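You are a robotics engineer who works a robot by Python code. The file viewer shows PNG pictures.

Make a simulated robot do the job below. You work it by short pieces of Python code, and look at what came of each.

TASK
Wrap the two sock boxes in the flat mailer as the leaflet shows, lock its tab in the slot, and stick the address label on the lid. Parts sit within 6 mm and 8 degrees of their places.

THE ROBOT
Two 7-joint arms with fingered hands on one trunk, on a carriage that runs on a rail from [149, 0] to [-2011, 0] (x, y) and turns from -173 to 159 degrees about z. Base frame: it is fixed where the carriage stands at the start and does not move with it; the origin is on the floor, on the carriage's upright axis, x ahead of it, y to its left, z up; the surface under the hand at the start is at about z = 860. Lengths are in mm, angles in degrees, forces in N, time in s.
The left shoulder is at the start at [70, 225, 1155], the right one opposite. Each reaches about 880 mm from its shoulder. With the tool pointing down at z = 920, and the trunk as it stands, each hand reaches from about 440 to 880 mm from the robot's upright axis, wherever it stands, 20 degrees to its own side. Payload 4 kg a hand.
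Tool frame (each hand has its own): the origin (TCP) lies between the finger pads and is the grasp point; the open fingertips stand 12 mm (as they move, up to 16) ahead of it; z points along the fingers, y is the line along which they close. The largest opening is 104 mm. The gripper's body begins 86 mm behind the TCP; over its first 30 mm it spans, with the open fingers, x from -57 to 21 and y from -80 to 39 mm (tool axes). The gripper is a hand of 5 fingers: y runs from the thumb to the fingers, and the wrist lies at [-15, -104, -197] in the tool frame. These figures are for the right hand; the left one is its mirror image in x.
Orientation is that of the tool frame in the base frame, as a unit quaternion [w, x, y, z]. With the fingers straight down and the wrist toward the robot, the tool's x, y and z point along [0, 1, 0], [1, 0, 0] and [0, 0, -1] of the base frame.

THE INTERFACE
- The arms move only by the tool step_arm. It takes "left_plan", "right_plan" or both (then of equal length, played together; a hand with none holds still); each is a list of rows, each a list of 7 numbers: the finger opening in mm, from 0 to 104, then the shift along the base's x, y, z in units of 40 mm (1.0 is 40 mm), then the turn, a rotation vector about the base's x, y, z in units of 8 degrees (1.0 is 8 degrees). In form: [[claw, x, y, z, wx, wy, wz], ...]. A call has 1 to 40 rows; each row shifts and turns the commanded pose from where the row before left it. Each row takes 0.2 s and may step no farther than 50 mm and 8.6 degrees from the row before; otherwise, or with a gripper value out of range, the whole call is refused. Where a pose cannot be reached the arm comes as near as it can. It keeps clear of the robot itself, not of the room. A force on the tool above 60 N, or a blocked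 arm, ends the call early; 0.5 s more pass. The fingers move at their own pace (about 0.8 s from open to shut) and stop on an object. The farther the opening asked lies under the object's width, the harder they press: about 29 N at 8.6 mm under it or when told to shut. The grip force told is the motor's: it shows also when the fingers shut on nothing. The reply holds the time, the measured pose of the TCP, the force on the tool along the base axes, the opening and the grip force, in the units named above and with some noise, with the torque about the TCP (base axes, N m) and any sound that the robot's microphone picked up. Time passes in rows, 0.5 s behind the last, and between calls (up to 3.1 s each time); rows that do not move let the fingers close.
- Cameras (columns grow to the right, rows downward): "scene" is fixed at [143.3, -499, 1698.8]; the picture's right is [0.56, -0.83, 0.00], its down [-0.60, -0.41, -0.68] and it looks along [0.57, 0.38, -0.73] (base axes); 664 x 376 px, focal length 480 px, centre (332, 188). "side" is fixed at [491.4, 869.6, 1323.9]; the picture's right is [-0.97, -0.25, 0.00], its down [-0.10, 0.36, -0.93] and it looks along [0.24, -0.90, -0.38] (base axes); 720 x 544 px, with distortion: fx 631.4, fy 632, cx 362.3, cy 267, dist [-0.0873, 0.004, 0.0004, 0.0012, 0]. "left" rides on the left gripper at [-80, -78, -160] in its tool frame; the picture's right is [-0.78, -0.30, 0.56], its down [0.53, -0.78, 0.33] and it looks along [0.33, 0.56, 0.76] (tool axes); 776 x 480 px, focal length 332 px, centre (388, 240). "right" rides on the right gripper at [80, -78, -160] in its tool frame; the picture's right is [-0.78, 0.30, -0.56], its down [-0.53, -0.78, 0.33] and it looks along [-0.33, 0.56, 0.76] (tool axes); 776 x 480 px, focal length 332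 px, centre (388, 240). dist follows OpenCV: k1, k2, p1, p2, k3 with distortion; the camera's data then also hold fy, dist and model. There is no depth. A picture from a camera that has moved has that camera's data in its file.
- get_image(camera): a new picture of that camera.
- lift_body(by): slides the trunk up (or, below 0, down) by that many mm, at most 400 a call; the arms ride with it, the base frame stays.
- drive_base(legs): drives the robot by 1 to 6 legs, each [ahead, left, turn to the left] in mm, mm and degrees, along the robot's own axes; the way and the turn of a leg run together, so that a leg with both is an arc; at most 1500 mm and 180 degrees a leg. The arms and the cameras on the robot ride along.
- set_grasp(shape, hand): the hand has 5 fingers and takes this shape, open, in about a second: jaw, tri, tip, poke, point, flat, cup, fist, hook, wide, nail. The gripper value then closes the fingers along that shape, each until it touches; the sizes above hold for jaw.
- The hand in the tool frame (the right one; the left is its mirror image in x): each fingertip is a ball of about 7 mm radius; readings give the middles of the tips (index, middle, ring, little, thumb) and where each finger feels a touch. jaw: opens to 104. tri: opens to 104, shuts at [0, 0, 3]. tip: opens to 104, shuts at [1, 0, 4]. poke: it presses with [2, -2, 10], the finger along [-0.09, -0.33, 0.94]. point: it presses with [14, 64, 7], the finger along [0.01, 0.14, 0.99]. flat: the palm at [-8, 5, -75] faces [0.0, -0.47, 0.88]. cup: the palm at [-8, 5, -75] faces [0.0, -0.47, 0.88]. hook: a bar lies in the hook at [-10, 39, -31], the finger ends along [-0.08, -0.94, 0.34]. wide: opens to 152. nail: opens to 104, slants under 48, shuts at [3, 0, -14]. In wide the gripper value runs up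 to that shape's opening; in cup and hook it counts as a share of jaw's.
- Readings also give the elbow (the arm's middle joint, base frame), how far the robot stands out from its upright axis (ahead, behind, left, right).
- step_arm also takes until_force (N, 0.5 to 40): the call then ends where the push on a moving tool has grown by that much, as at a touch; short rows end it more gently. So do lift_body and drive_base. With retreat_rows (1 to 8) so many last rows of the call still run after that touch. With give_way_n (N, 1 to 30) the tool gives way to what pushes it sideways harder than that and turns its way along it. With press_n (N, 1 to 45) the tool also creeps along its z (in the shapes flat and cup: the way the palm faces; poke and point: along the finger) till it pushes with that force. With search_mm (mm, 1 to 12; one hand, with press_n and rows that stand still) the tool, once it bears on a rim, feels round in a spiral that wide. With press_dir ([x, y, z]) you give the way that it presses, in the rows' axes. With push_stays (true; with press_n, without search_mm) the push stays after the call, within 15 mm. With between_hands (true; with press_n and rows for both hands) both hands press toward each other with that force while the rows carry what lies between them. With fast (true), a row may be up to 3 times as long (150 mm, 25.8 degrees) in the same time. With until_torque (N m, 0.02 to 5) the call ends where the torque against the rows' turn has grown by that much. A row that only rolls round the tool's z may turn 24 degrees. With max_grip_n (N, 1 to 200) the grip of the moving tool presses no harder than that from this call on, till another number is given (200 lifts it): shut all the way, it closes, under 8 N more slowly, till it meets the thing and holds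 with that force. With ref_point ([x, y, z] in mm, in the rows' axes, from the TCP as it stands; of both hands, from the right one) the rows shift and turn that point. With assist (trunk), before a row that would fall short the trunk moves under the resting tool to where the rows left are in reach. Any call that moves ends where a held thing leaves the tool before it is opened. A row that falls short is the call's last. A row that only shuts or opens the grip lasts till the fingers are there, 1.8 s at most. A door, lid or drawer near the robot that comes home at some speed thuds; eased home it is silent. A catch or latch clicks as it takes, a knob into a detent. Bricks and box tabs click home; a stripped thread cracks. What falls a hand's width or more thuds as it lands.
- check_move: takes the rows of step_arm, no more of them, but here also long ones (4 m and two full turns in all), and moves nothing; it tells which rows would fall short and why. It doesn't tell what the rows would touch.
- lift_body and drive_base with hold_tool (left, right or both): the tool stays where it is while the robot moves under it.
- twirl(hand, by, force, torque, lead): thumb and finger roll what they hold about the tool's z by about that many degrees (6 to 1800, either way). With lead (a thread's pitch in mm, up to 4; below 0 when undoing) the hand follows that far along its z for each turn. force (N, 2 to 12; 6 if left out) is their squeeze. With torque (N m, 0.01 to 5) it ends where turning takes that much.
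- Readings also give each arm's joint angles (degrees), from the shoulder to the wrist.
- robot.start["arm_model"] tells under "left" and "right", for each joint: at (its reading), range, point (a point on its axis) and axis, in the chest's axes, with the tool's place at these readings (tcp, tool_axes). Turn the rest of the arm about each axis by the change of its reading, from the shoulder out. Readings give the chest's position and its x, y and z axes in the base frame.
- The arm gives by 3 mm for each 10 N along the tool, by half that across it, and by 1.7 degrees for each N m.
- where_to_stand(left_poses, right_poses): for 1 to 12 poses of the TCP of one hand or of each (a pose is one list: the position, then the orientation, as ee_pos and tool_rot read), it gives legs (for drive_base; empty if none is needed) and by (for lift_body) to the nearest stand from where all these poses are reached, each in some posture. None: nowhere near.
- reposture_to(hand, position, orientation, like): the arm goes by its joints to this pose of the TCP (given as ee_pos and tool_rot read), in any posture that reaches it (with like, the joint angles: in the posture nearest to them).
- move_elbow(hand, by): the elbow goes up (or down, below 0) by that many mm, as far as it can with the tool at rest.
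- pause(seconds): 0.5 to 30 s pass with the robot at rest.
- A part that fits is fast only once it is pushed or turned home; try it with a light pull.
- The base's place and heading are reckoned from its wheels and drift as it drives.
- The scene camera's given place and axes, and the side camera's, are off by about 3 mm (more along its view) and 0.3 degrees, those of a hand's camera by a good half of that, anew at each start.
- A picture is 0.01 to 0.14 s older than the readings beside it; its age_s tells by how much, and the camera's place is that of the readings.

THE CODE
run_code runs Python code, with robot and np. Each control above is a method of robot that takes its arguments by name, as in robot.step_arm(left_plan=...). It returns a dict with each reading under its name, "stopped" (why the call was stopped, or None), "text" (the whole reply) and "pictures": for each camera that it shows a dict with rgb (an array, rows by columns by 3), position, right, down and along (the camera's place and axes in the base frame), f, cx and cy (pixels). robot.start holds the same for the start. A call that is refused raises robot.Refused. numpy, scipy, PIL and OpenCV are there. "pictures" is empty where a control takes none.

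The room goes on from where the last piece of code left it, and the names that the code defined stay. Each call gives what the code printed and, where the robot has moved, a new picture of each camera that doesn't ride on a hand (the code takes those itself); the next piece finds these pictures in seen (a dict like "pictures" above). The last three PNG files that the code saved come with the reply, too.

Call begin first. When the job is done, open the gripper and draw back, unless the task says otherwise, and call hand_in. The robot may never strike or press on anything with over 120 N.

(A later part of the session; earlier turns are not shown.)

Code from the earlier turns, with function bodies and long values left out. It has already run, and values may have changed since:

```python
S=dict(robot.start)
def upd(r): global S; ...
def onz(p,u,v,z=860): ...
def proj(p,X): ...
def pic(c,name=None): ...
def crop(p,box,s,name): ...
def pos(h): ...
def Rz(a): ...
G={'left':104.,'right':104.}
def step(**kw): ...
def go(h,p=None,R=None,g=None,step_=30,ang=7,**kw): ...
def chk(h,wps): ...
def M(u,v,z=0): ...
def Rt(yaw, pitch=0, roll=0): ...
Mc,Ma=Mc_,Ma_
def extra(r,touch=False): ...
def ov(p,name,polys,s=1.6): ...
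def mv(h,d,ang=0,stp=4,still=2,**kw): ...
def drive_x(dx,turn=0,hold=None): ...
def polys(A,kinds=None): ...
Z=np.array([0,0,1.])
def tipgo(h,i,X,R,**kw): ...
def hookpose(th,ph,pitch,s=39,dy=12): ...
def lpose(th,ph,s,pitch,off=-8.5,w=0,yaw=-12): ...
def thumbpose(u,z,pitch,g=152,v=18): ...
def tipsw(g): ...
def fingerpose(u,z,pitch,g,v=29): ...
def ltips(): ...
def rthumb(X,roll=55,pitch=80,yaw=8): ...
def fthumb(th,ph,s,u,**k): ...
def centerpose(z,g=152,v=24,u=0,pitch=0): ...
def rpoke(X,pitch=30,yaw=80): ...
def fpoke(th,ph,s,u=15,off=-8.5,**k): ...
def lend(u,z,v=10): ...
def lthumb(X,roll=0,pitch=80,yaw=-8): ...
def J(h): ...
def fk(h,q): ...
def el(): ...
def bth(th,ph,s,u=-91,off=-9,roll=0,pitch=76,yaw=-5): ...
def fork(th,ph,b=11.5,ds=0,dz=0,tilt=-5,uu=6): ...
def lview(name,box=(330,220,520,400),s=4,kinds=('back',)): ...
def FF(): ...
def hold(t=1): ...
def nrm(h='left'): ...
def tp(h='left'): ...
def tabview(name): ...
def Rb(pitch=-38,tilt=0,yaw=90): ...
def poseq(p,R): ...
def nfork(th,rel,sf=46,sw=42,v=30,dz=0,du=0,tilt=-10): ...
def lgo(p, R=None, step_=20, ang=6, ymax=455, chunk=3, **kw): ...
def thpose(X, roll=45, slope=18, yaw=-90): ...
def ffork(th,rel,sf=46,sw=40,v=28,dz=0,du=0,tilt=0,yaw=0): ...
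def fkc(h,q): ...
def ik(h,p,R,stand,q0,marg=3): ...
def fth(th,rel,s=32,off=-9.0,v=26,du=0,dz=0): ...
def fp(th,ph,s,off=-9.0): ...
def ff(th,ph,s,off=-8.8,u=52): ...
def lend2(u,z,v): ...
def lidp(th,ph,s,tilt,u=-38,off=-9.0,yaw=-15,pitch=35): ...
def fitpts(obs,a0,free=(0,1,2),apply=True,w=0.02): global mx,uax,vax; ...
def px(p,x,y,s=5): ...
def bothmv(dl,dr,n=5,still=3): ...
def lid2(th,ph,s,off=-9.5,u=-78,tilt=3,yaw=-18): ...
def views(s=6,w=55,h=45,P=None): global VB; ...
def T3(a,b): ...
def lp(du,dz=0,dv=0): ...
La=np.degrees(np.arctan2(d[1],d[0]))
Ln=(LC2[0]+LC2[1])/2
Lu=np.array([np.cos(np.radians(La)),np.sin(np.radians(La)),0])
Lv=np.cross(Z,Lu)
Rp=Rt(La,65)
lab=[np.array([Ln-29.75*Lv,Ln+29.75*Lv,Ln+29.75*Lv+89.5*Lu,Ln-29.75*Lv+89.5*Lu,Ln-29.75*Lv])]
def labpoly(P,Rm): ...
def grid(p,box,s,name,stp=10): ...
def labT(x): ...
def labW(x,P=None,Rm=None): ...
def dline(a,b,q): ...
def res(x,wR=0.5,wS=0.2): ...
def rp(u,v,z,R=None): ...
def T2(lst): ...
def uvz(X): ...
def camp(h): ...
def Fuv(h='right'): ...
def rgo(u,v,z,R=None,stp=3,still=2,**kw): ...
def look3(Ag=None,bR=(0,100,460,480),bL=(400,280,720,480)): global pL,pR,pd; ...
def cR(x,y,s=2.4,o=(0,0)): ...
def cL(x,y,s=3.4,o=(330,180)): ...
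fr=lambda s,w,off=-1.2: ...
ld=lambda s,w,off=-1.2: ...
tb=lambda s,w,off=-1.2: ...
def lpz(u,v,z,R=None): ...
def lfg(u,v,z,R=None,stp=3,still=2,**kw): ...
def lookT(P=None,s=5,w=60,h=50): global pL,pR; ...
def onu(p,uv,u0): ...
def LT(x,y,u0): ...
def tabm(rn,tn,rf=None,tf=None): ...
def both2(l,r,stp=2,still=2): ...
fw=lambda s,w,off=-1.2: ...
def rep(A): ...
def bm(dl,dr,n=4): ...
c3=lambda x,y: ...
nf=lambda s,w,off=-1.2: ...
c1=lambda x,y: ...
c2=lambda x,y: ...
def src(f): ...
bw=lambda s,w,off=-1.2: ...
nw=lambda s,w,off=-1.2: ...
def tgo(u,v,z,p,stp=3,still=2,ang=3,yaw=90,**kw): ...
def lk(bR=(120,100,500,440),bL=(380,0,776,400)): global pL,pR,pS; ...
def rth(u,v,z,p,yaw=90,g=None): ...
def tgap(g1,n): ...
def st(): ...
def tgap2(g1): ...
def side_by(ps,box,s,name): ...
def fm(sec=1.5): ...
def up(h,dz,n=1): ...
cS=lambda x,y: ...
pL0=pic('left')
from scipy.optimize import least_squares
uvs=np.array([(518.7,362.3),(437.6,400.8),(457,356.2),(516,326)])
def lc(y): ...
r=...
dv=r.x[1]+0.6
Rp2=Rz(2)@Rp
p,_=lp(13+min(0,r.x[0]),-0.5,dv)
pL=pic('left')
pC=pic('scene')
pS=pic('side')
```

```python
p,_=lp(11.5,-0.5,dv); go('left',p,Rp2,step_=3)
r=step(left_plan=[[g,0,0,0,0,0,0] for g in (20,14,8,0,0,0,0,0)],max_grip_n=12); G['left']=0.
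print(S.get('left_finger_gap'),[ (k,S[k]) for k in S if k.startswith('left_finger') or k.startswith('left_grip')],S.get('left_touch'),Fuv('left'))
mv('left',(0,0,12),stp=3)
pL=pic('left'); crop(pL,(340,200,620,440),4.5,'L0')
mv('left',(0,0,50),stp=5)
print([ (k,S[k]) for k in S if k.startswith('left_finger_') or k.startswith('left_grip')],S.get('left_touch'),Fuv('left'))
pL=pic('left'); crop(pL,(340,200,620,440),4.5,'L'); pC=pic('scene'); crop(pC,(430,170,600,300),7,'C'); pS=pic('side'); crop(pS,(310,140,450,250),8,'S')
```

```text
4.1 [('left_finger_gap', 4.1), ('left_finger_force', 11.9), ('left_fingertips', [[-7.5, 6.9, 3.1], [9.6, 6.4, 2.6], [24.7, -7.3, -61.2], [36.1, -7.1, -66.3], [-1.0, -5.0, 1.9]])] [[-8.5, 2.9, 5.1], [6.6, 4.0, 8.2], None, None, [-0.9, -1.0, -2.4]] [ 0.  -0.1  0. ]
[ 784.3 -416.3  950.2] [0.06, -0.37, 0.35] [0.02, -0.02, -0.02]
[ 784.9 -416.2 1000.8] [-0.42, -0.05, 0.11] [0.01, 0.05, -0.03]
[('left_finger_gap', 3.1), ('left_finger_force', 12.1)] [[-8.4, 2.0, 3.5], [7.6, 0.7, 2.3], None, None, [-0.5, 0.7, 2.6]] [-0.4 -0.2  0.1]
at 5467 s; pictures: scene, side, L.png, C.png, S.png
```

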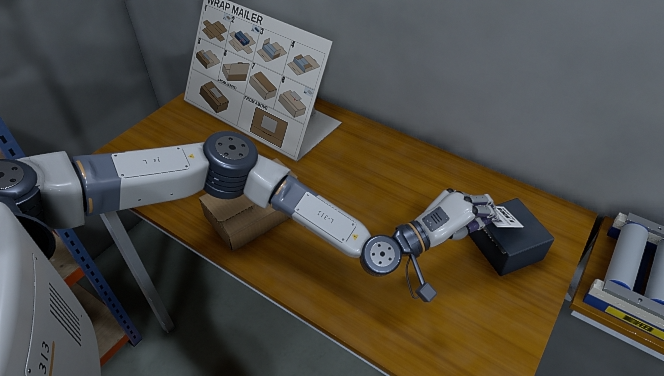

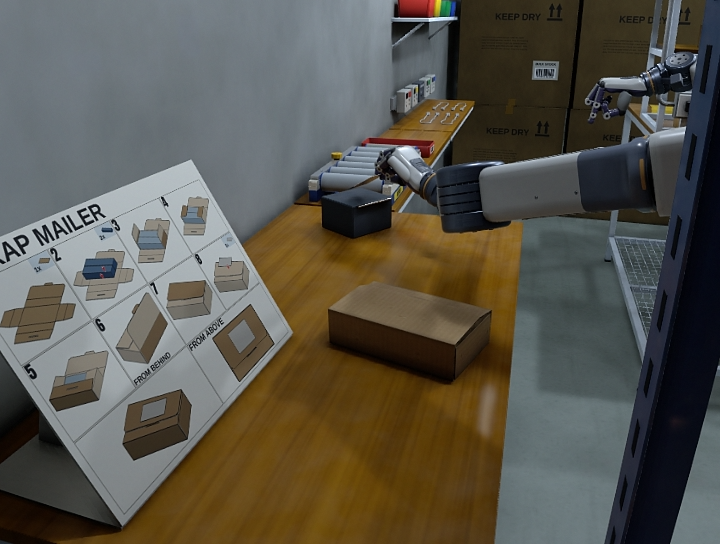

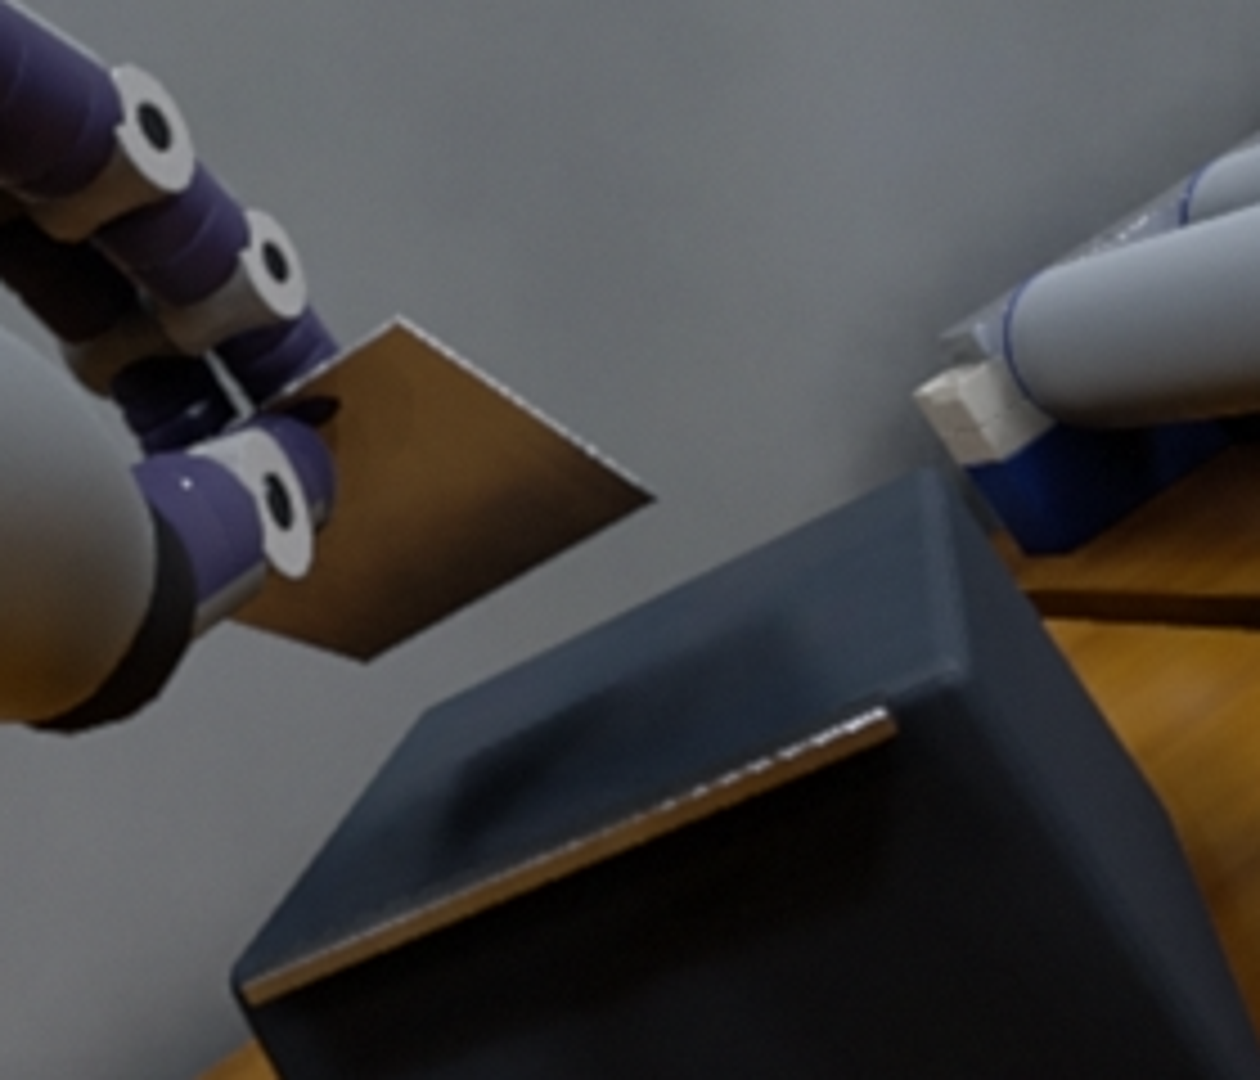

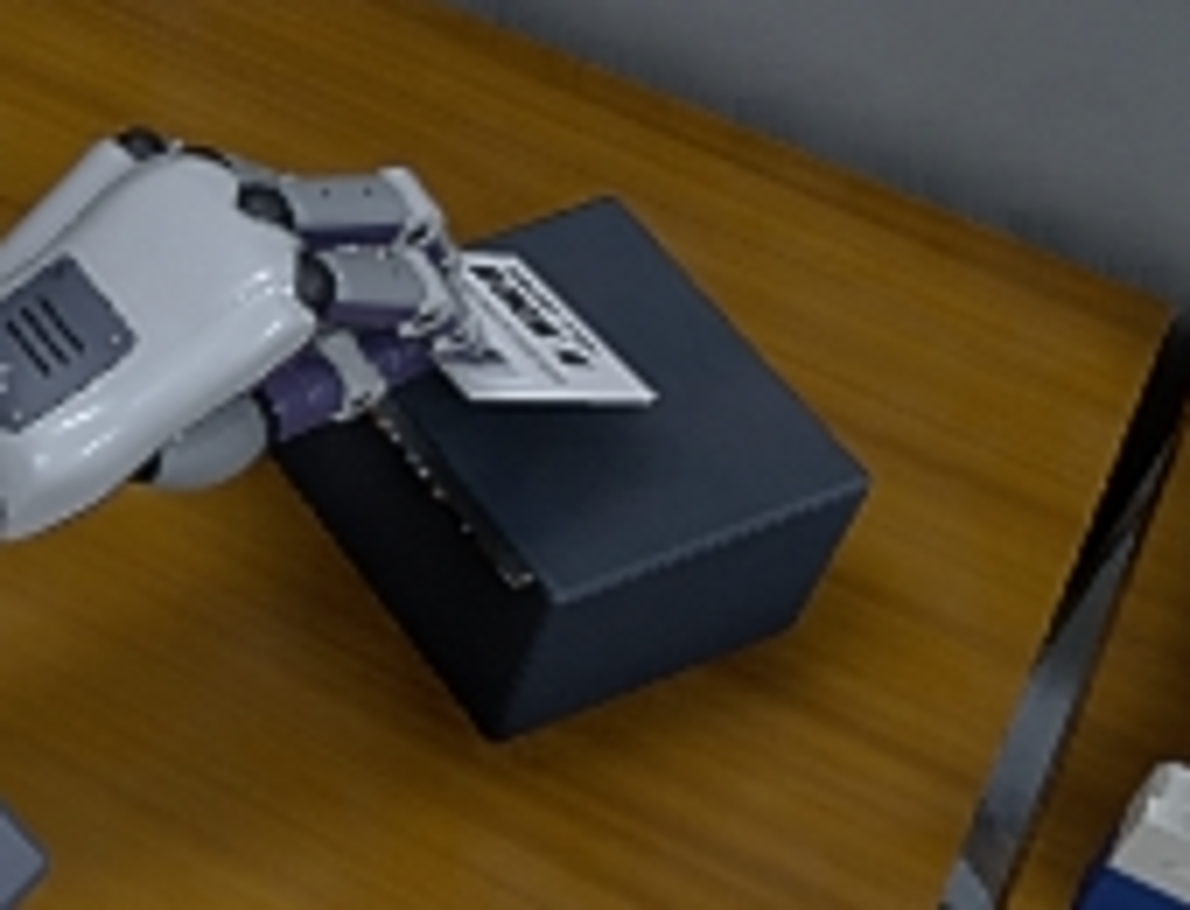

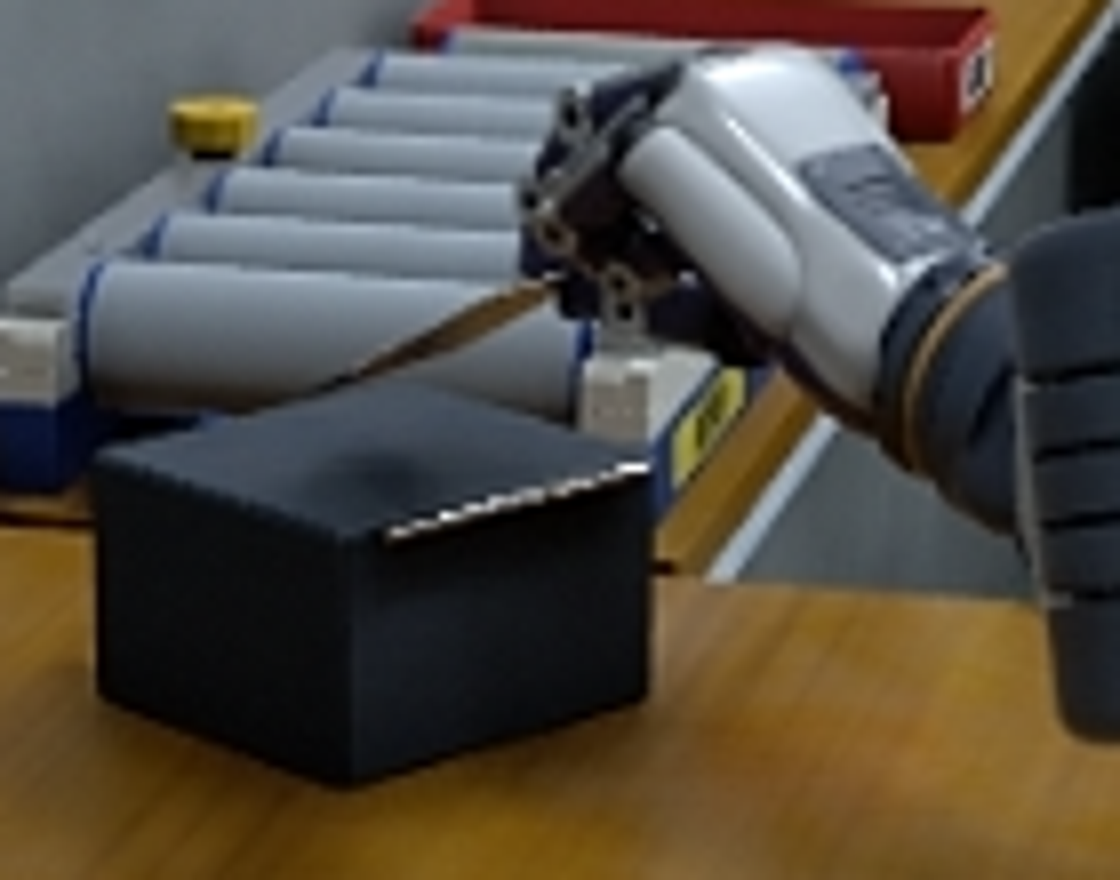

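```python
go('left',(770,-398,1062),Rp2,step_=10); el()
drive_x(-100); drive_x(0,22); el()
print(pos('left'))
lgo((690,-20,1050),Rt(Ma+6,65),step_=14)
extra(upd(robot.move_elbow(hand='left',by=-70))); el()
drive_x(0,22,hold='left'); el()
print(S['left_finger_gap'],S['left_touch'],S['robot x, y, heading'],pos('left'),pos('right'))
pL=pic('left'); crop(pL,(340,200,620,440),4.5,'L')
```

```text
elbows [577.9, 43.2, 1114.6] [-95.8, -547.1, 1217.4] JL [77.7, 21.1, -93.8, 76.2, -28.2, -64.4, 107.9] JR [112.6, 73.0, -116.3, 76.0, -26.4, 39.5, 115.8]
None [-29.3, 0.0, -35.2] [477.0, 45.2, 1111.9] [-194.0, -550.2, 1220.1]
None [-28.2, 0.6, -13.7] [420.5, 230.3, 1108.7] [19.6, -571.4, 1218.4]
elbows [420.5, 230.3, 1108.7] [19.6, -571.4, 1218.4] JL [77.7, 21.1, -93.8, 76.1, -28.2, -64.2, 108.0] JR [112.7, 73.0, -116.3, 76.0, -26.4, 39.5, 115.8]
[ 768.  -107.3 1062. ]
elbows [396.1, 342.2, 1113.1] [22.6, -573.4, 1217.8] JL [75.5, 40.3, -96.0, 103.4, -32.0, -70.8, 107.3] JR [112.9, 73.0, -116.3, 76.0, -26.6, 39.6, 116.0]
elbows [367.6, 343.3, 1044.1] [21.5, -573.5, 1217.5] JL [58.9, 39.1, -74.8, 103.2, -37.5, -63.2, 95.9] JR [112.5, 73.0, -116.2, 76.0, -26.3, 39.4, 115.6]
None [-28.1, -0.7, 8.3] [306.9, 310.1, 1036.5] [230.5, -511.9, 1218.0]
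elbows [306.9, 310.1, 1036.5] [230.5, -511.9, 1218.0] JL [64.0, 8.7, -79.6, 81.3, -40.5, -50.1, 97.9] JR [112.6, 73.0, -116.3, 76.0, -26.4, 39.5, 115.7]
0.7 [[-9.3, 1.9, 3.2], [8.2, 0.7, 2.5], None, None, [-0.1, 1.6, 2.0]] [-28.1, -0.7, 8.3] [ 689.   -23.4 1049.4] [ 672.  -333.4 1088.2]
at 5480 s; pictures: scene, side, L.png
```

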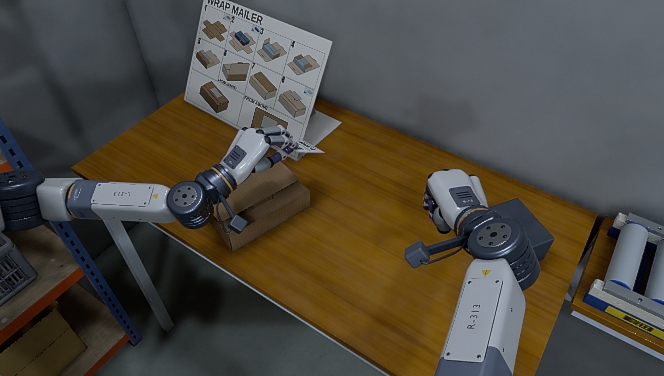

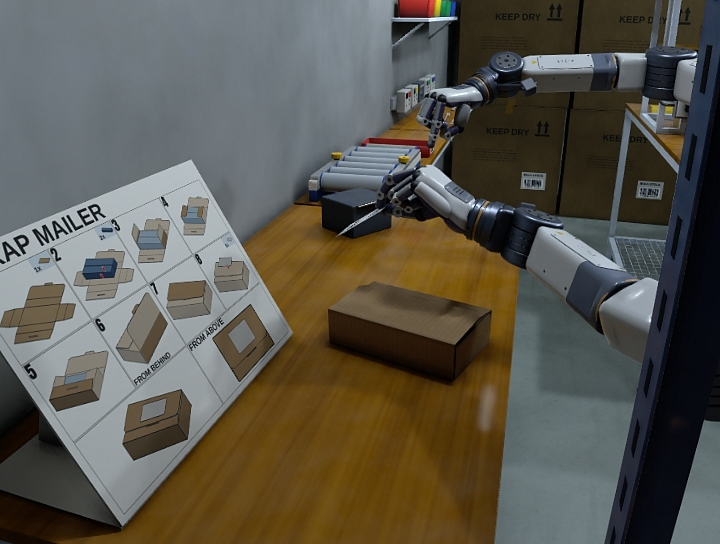

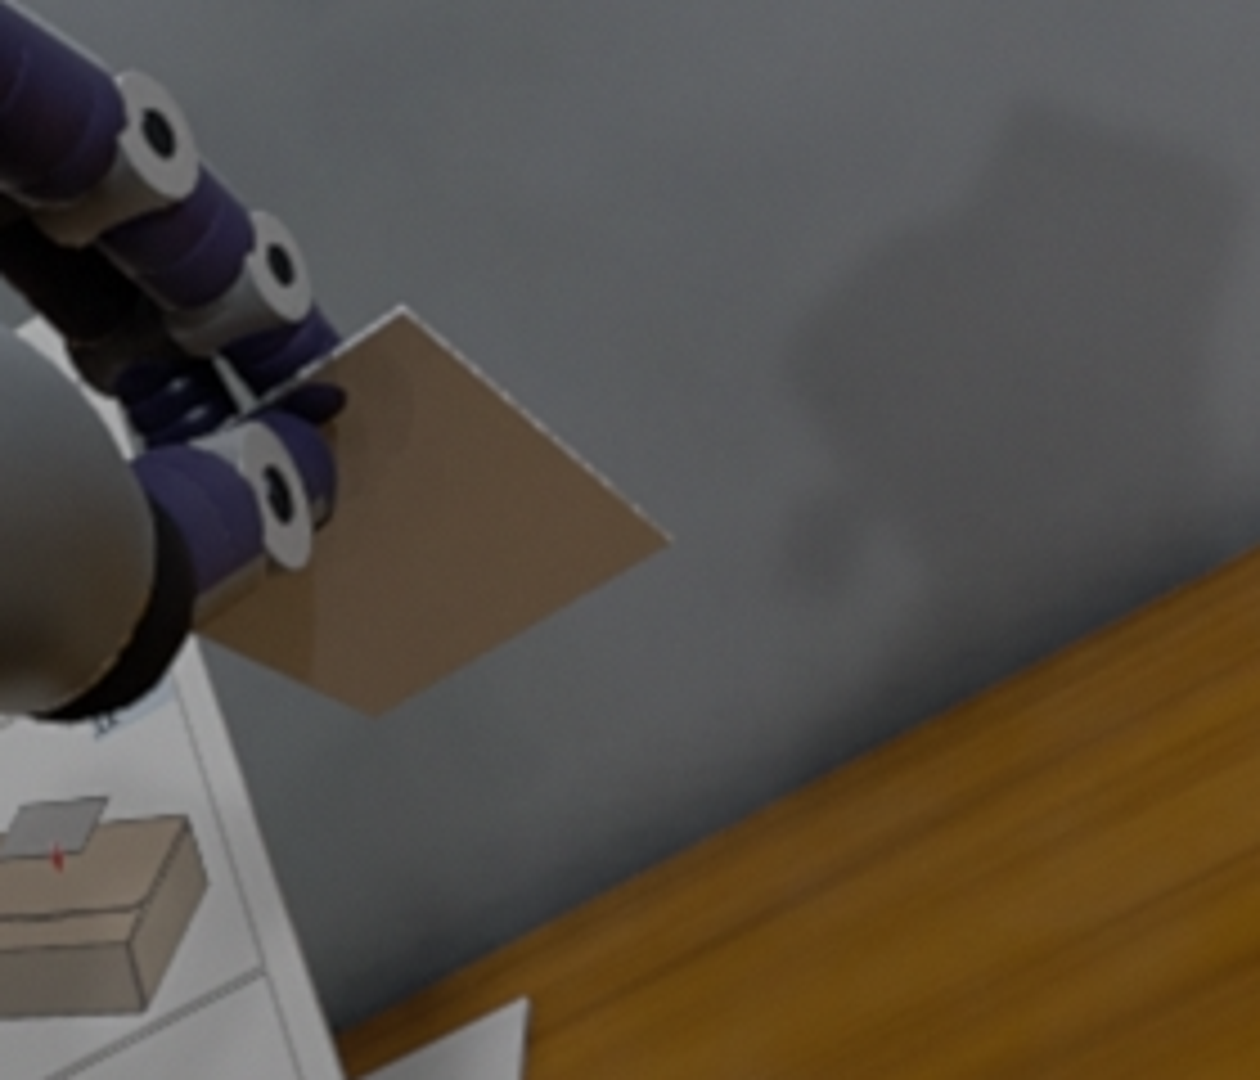

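```python
RR=Rt(Ma+88,28)
lgo(M(-30,15.7,1012),Rt(Ma,66),step_=12)
rgo(90,-120,1030,R=RR,stp=20)
rgo(85,-45,990,R=RR,stp=12)
pR=pic('right'); pL=pic('left'); pS=pic('side')
crop(pS,(300,200,540,400),4.5,'S'); grid(pR,(0,60,440,440),3.0,'R',20); grid(pL,(340,220,700,480),3.6,'L',20)
print(S['left_finger_gap'],S['left_touch'])
```

```text
elbows [240.2, 419.8, 1016.9] [229.1, -511.3, 1220.0] JL [56.3, 29.6, -80.4, 101.6, -50.1, -46.2, 105.7] JR [112.6, 73.0, -116.3, 76.0, -26.4, 39.5, 115.7]
[  89.9 -119.5 1029.1] F [0.  0.1 0.1] None
[ 85.3 -46.3 988. ] F [0.  0.5 0. ] None
1.2 [[-8.8, 1.9, 2.7], [8.6, 1.1, 1.3], None, None, [-1.1, 1.0, 2.0]]
at 5490 s; pictures: scene, side, S.png, R.png, L.png
```

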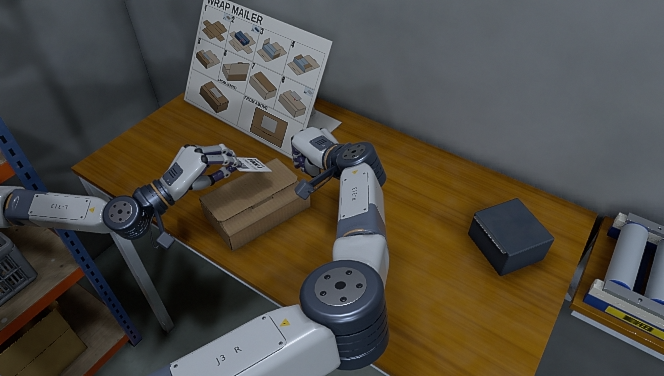

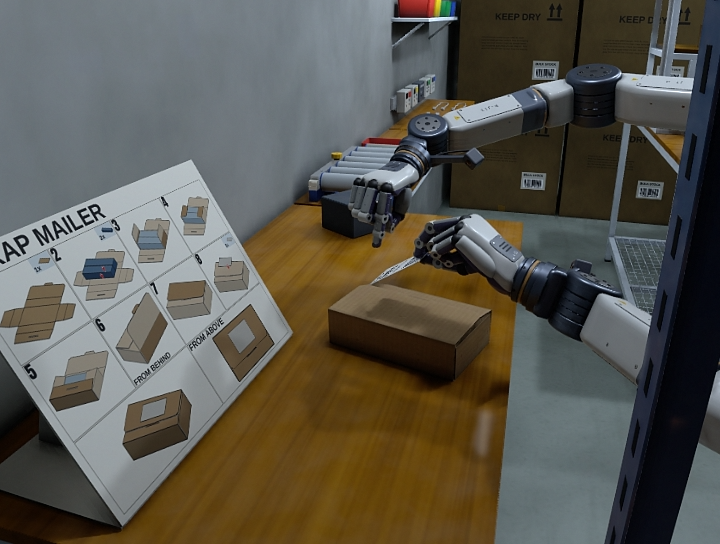

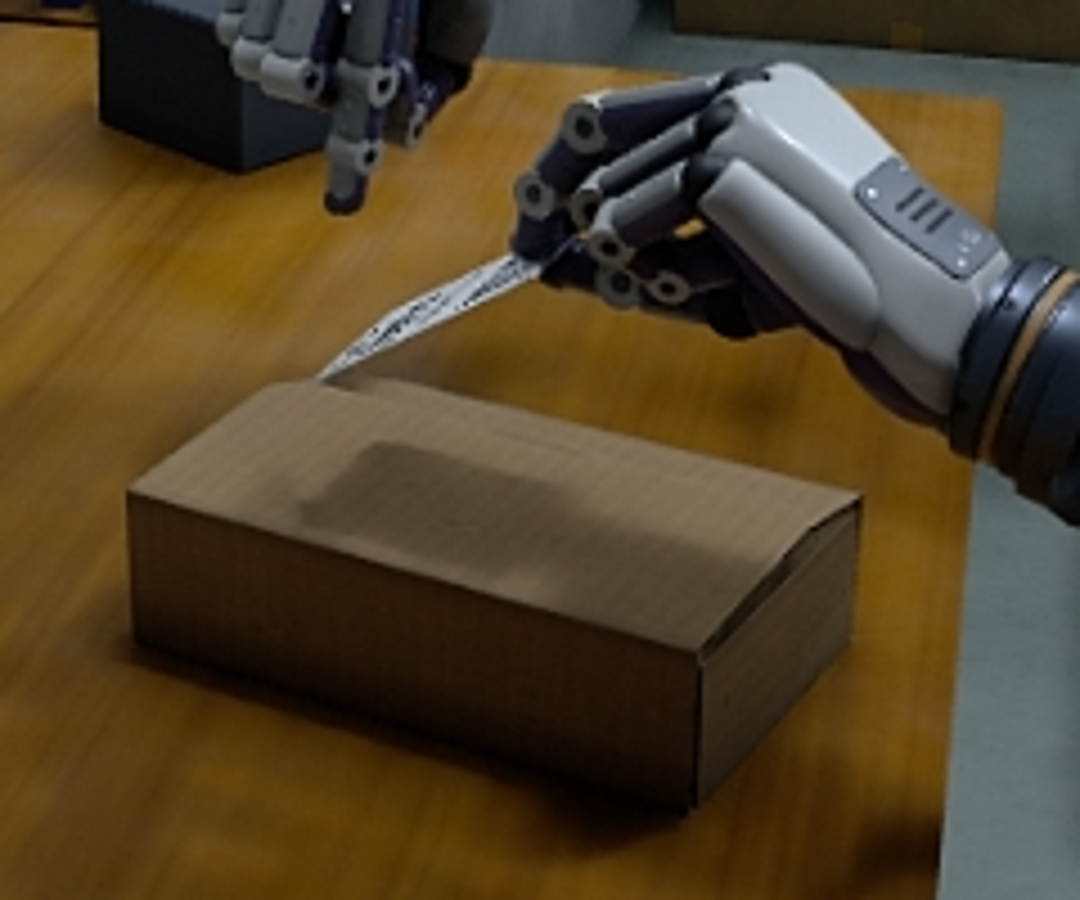

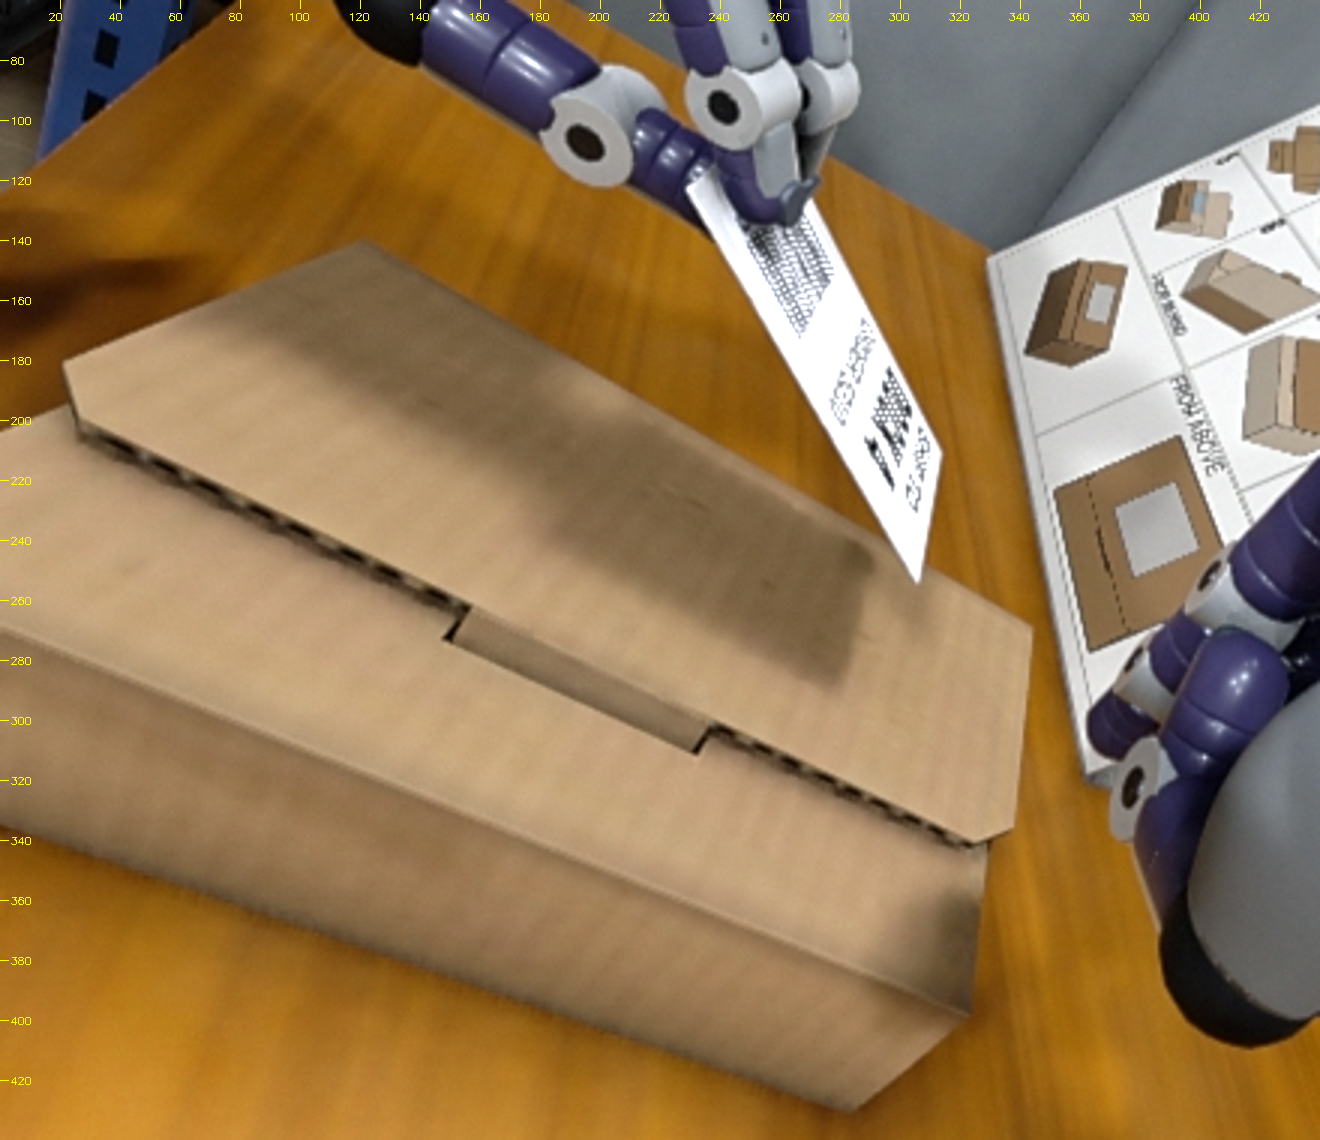

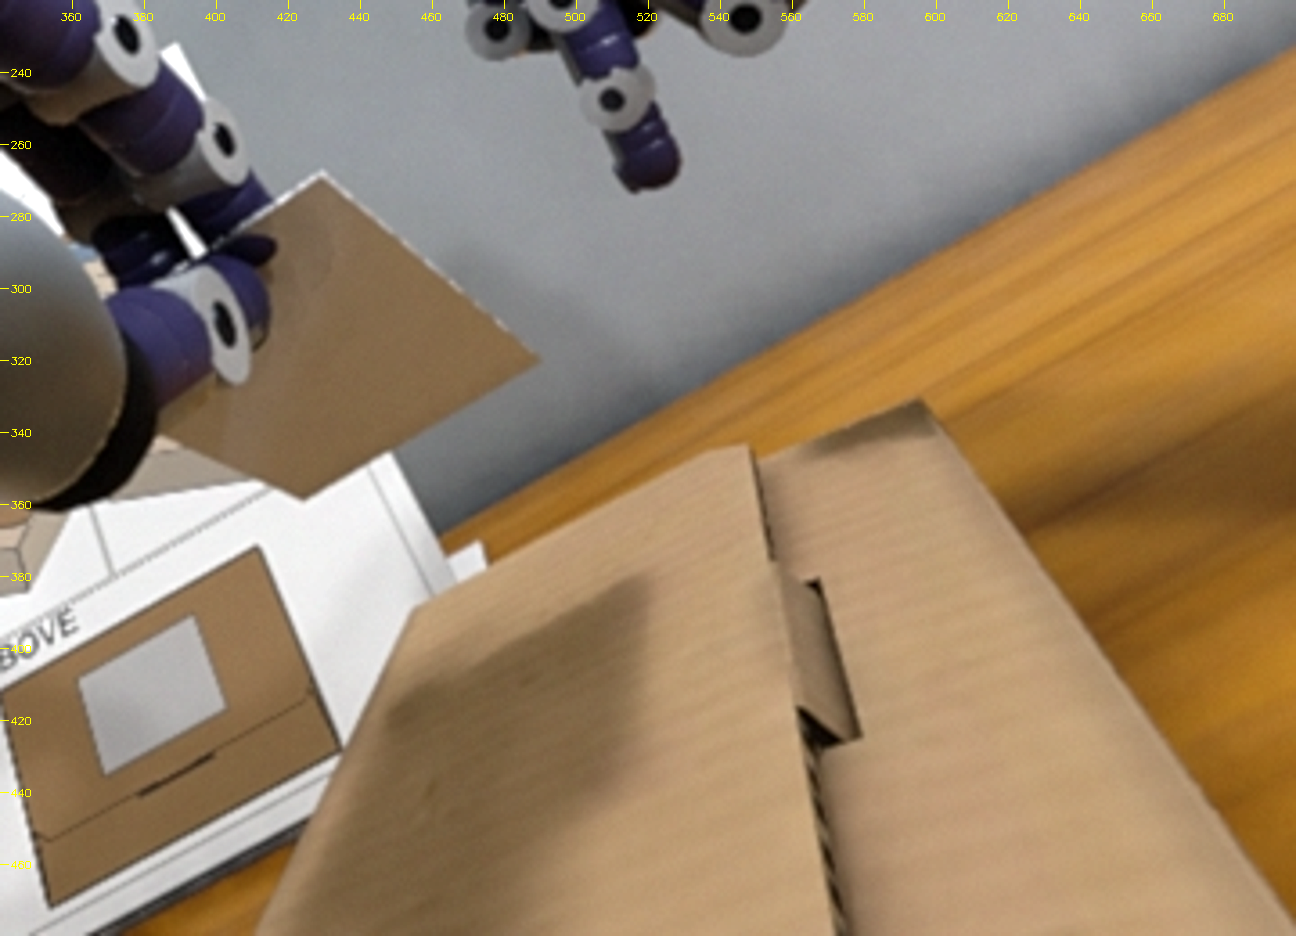

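```python
import cv2
T2([('lab far-front',(306,254),(490.5,319.5)),('lab far-back',(314,211),(424.5,358.5)),('lab near-front',(228.7,121.5),(429.5,267.5)),
('lid far-back',(344.5,268.5),(455,388.5)),('lid 96,91',(325,339.5),(548,343.5)),('lid 85.5,101.5',(338,335.5),(537,345)),('flap root far',(323.5,398),(595.5,330.5)),
('slot far',(232.5,311),(567.5,380.5)),('slot near',(147.5,272.5),(579.5,424.5))])
for nm,uv,z in [('lid near-back',(121,139.5),918.5),('lid near 85.5',(21,181),923),('lid near 96',(26,200),923.5)]:
    print(nm,uvz(onz(pR,*uv,z)))
print(uvz(pos('left')))
grid(pL,(330,360,445,480),9,'L',5)
```

```text
lab far-front [ 45.  -10.  967.1] [0.2 0.2]
lab far-back [ 41.9  50.  964. ] [0. 0.]
lab near-front [ -28.9  -12.5 1017. ] [0.3 0.3]
lid far-back [100.7  65.2 918.8] [0.7 0.7]
lid 96,91 [ 89.7 -29.5 924.2] [1. 1.]
lid 85.5,101.5 [100.  -20.1 923.7] [0.8 0.8]
flap root far [ 99.9 -65.  915.4] [0.8 0.8]
slot far [ 25.7 -34.5 917.5] [1. 1.]
slot near [-25.9 -34.5 917.2] [1. 1.]
lid near-back [-100.5   66.4  918.5]
lid near 85.5 [-100.2  -18.1  923. ]
lid near 96 [-90.1 -28.7 923.5]
[ -29.4   15.6 1012.6]
at 5490 s; pictures: L.png
```

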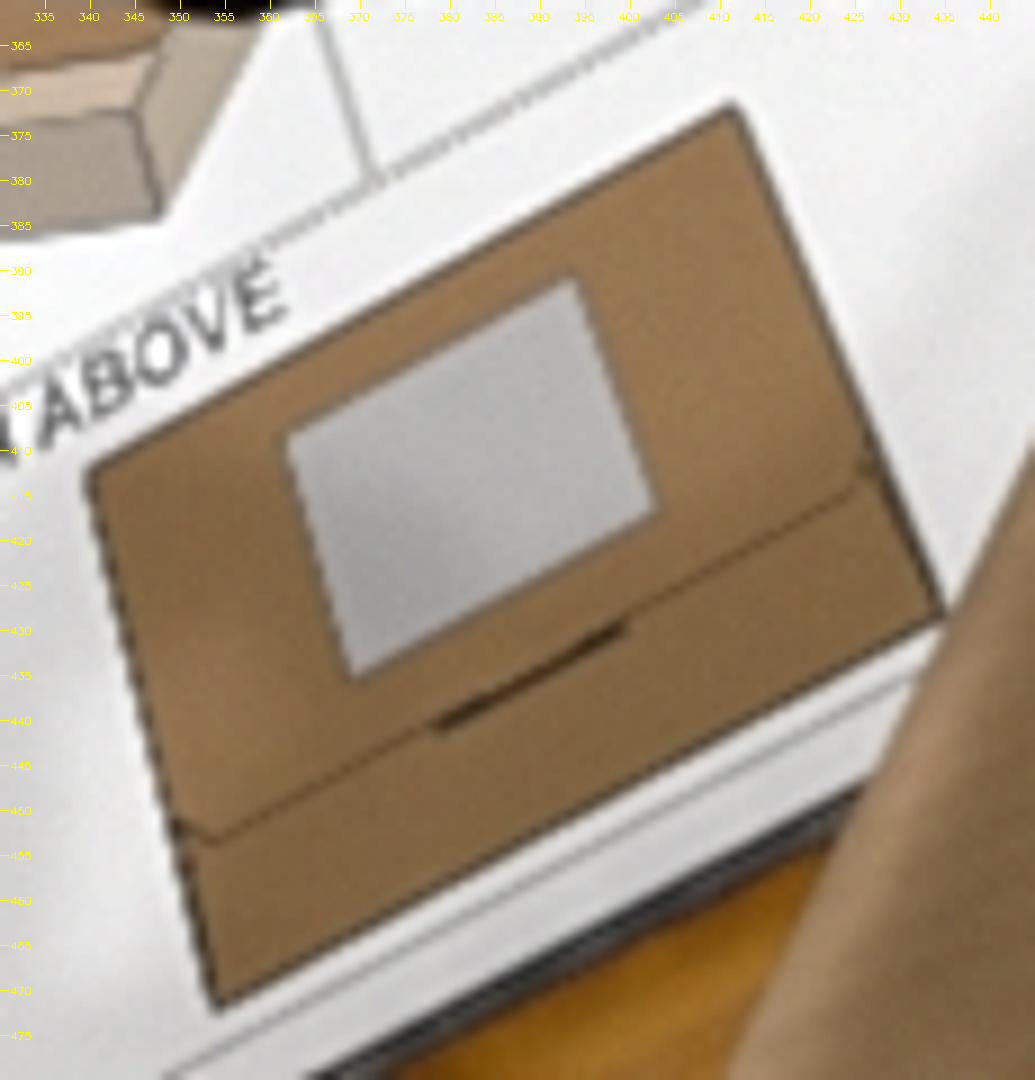

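```python
H=cv2.getPerspectiveTransform(np.float32([(339.5,412.2),(411.7,371.2),(435,428.3),(354,472.3)]),np.float32([(-103,64.5),(103,64.5),(103,-64.5),(-103,-64.5)]))
print(cv2.perspectiveTransform(np.float32([[(361.5,408.3),(393.7,390.5),(403.3,416.5),(369.2,435.5),(354,453.7),(425,414),(378,441),(399.5,429.5)]]),H)[0])
```

```text
[[-45.2  46.8]
 [ 45.   46.1]
 [ 45.7 -13.8]
 [-45.3 -14.1]
 [-92.3 -31.9]
 [ 94.3 -30.8]
 [-28.7 -32.8]
 [ 27.4 -33.4]]
at 5490 s; pictures: none, as the robot has not moved
```

```python
RLp=Rt(Ma-3,74)
chk('left',[(M(-34,17.5,985),RLp),(M(-34,17.5,950),RLp),(M(-70,17.5,950),RLp)])
lgo(M(-34,17.5,990),RLp,step_=6,ang=2)
lgo(M(-34,17.5,970),RLp,step_=5,ang=2)
RRp=Rt(Ma+88,38)
rgo(80,-15,975,R=RRp,stp=10)
pR=pic('right'); pL=pic('left'); pS=pic('side')
crop(pS,(300,200,580,420),4,'S'); grid(pR,(60,90,420,420),3.5,'R',20); grid(pL,(380,220,680,480),4,'L',20)
print(S['left_finger_gap'],S['left_touch'],uvz(pos('left')),Fuv('left'))
```

```text
every row is in reach
left fingertips at the last pose, as now bent (base frame): [[578.0, 70.0, 955.0], [583.0, 86.0, 954.0], [524.0, 126.0, 962.0], [524.0, 139.0, 963.0], [575.0, 80.0, 945.0]]
elbows [224.8, 412.5, 993.4] [384.9, -354.0, 1186.5] JL [50.9, 29.1, -80.4, 94.8, -73.9, -45.4, 124.2] JR [91.5, 36.4, -106.7, 60.6, -15.1, 38.6, 101.1]
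elbows [216.9, 411.3, 984.8] [384.9, -354.0, 1186.5] JL [49.5, 28.3, -80.9, 92.5, -77.2, -46.1, 127.2] JR [91.5, 36.4, -106.7, 60.6, -15.1, 38.6, 101.1]
[ 79.4 -13.7 973. ] F [-0.2  0.1 -0.3] None
1.6 [[-8.4, 1.6, 2.2], [8.4, 0.8, 2.4], None, None, [0.4, 0.4, 1.7]] [-35.   17.4 971.3] [-0.6  0.1 -0.1]
at 5495 s; pictures: scene, side, S.png, R.png, L.png
```

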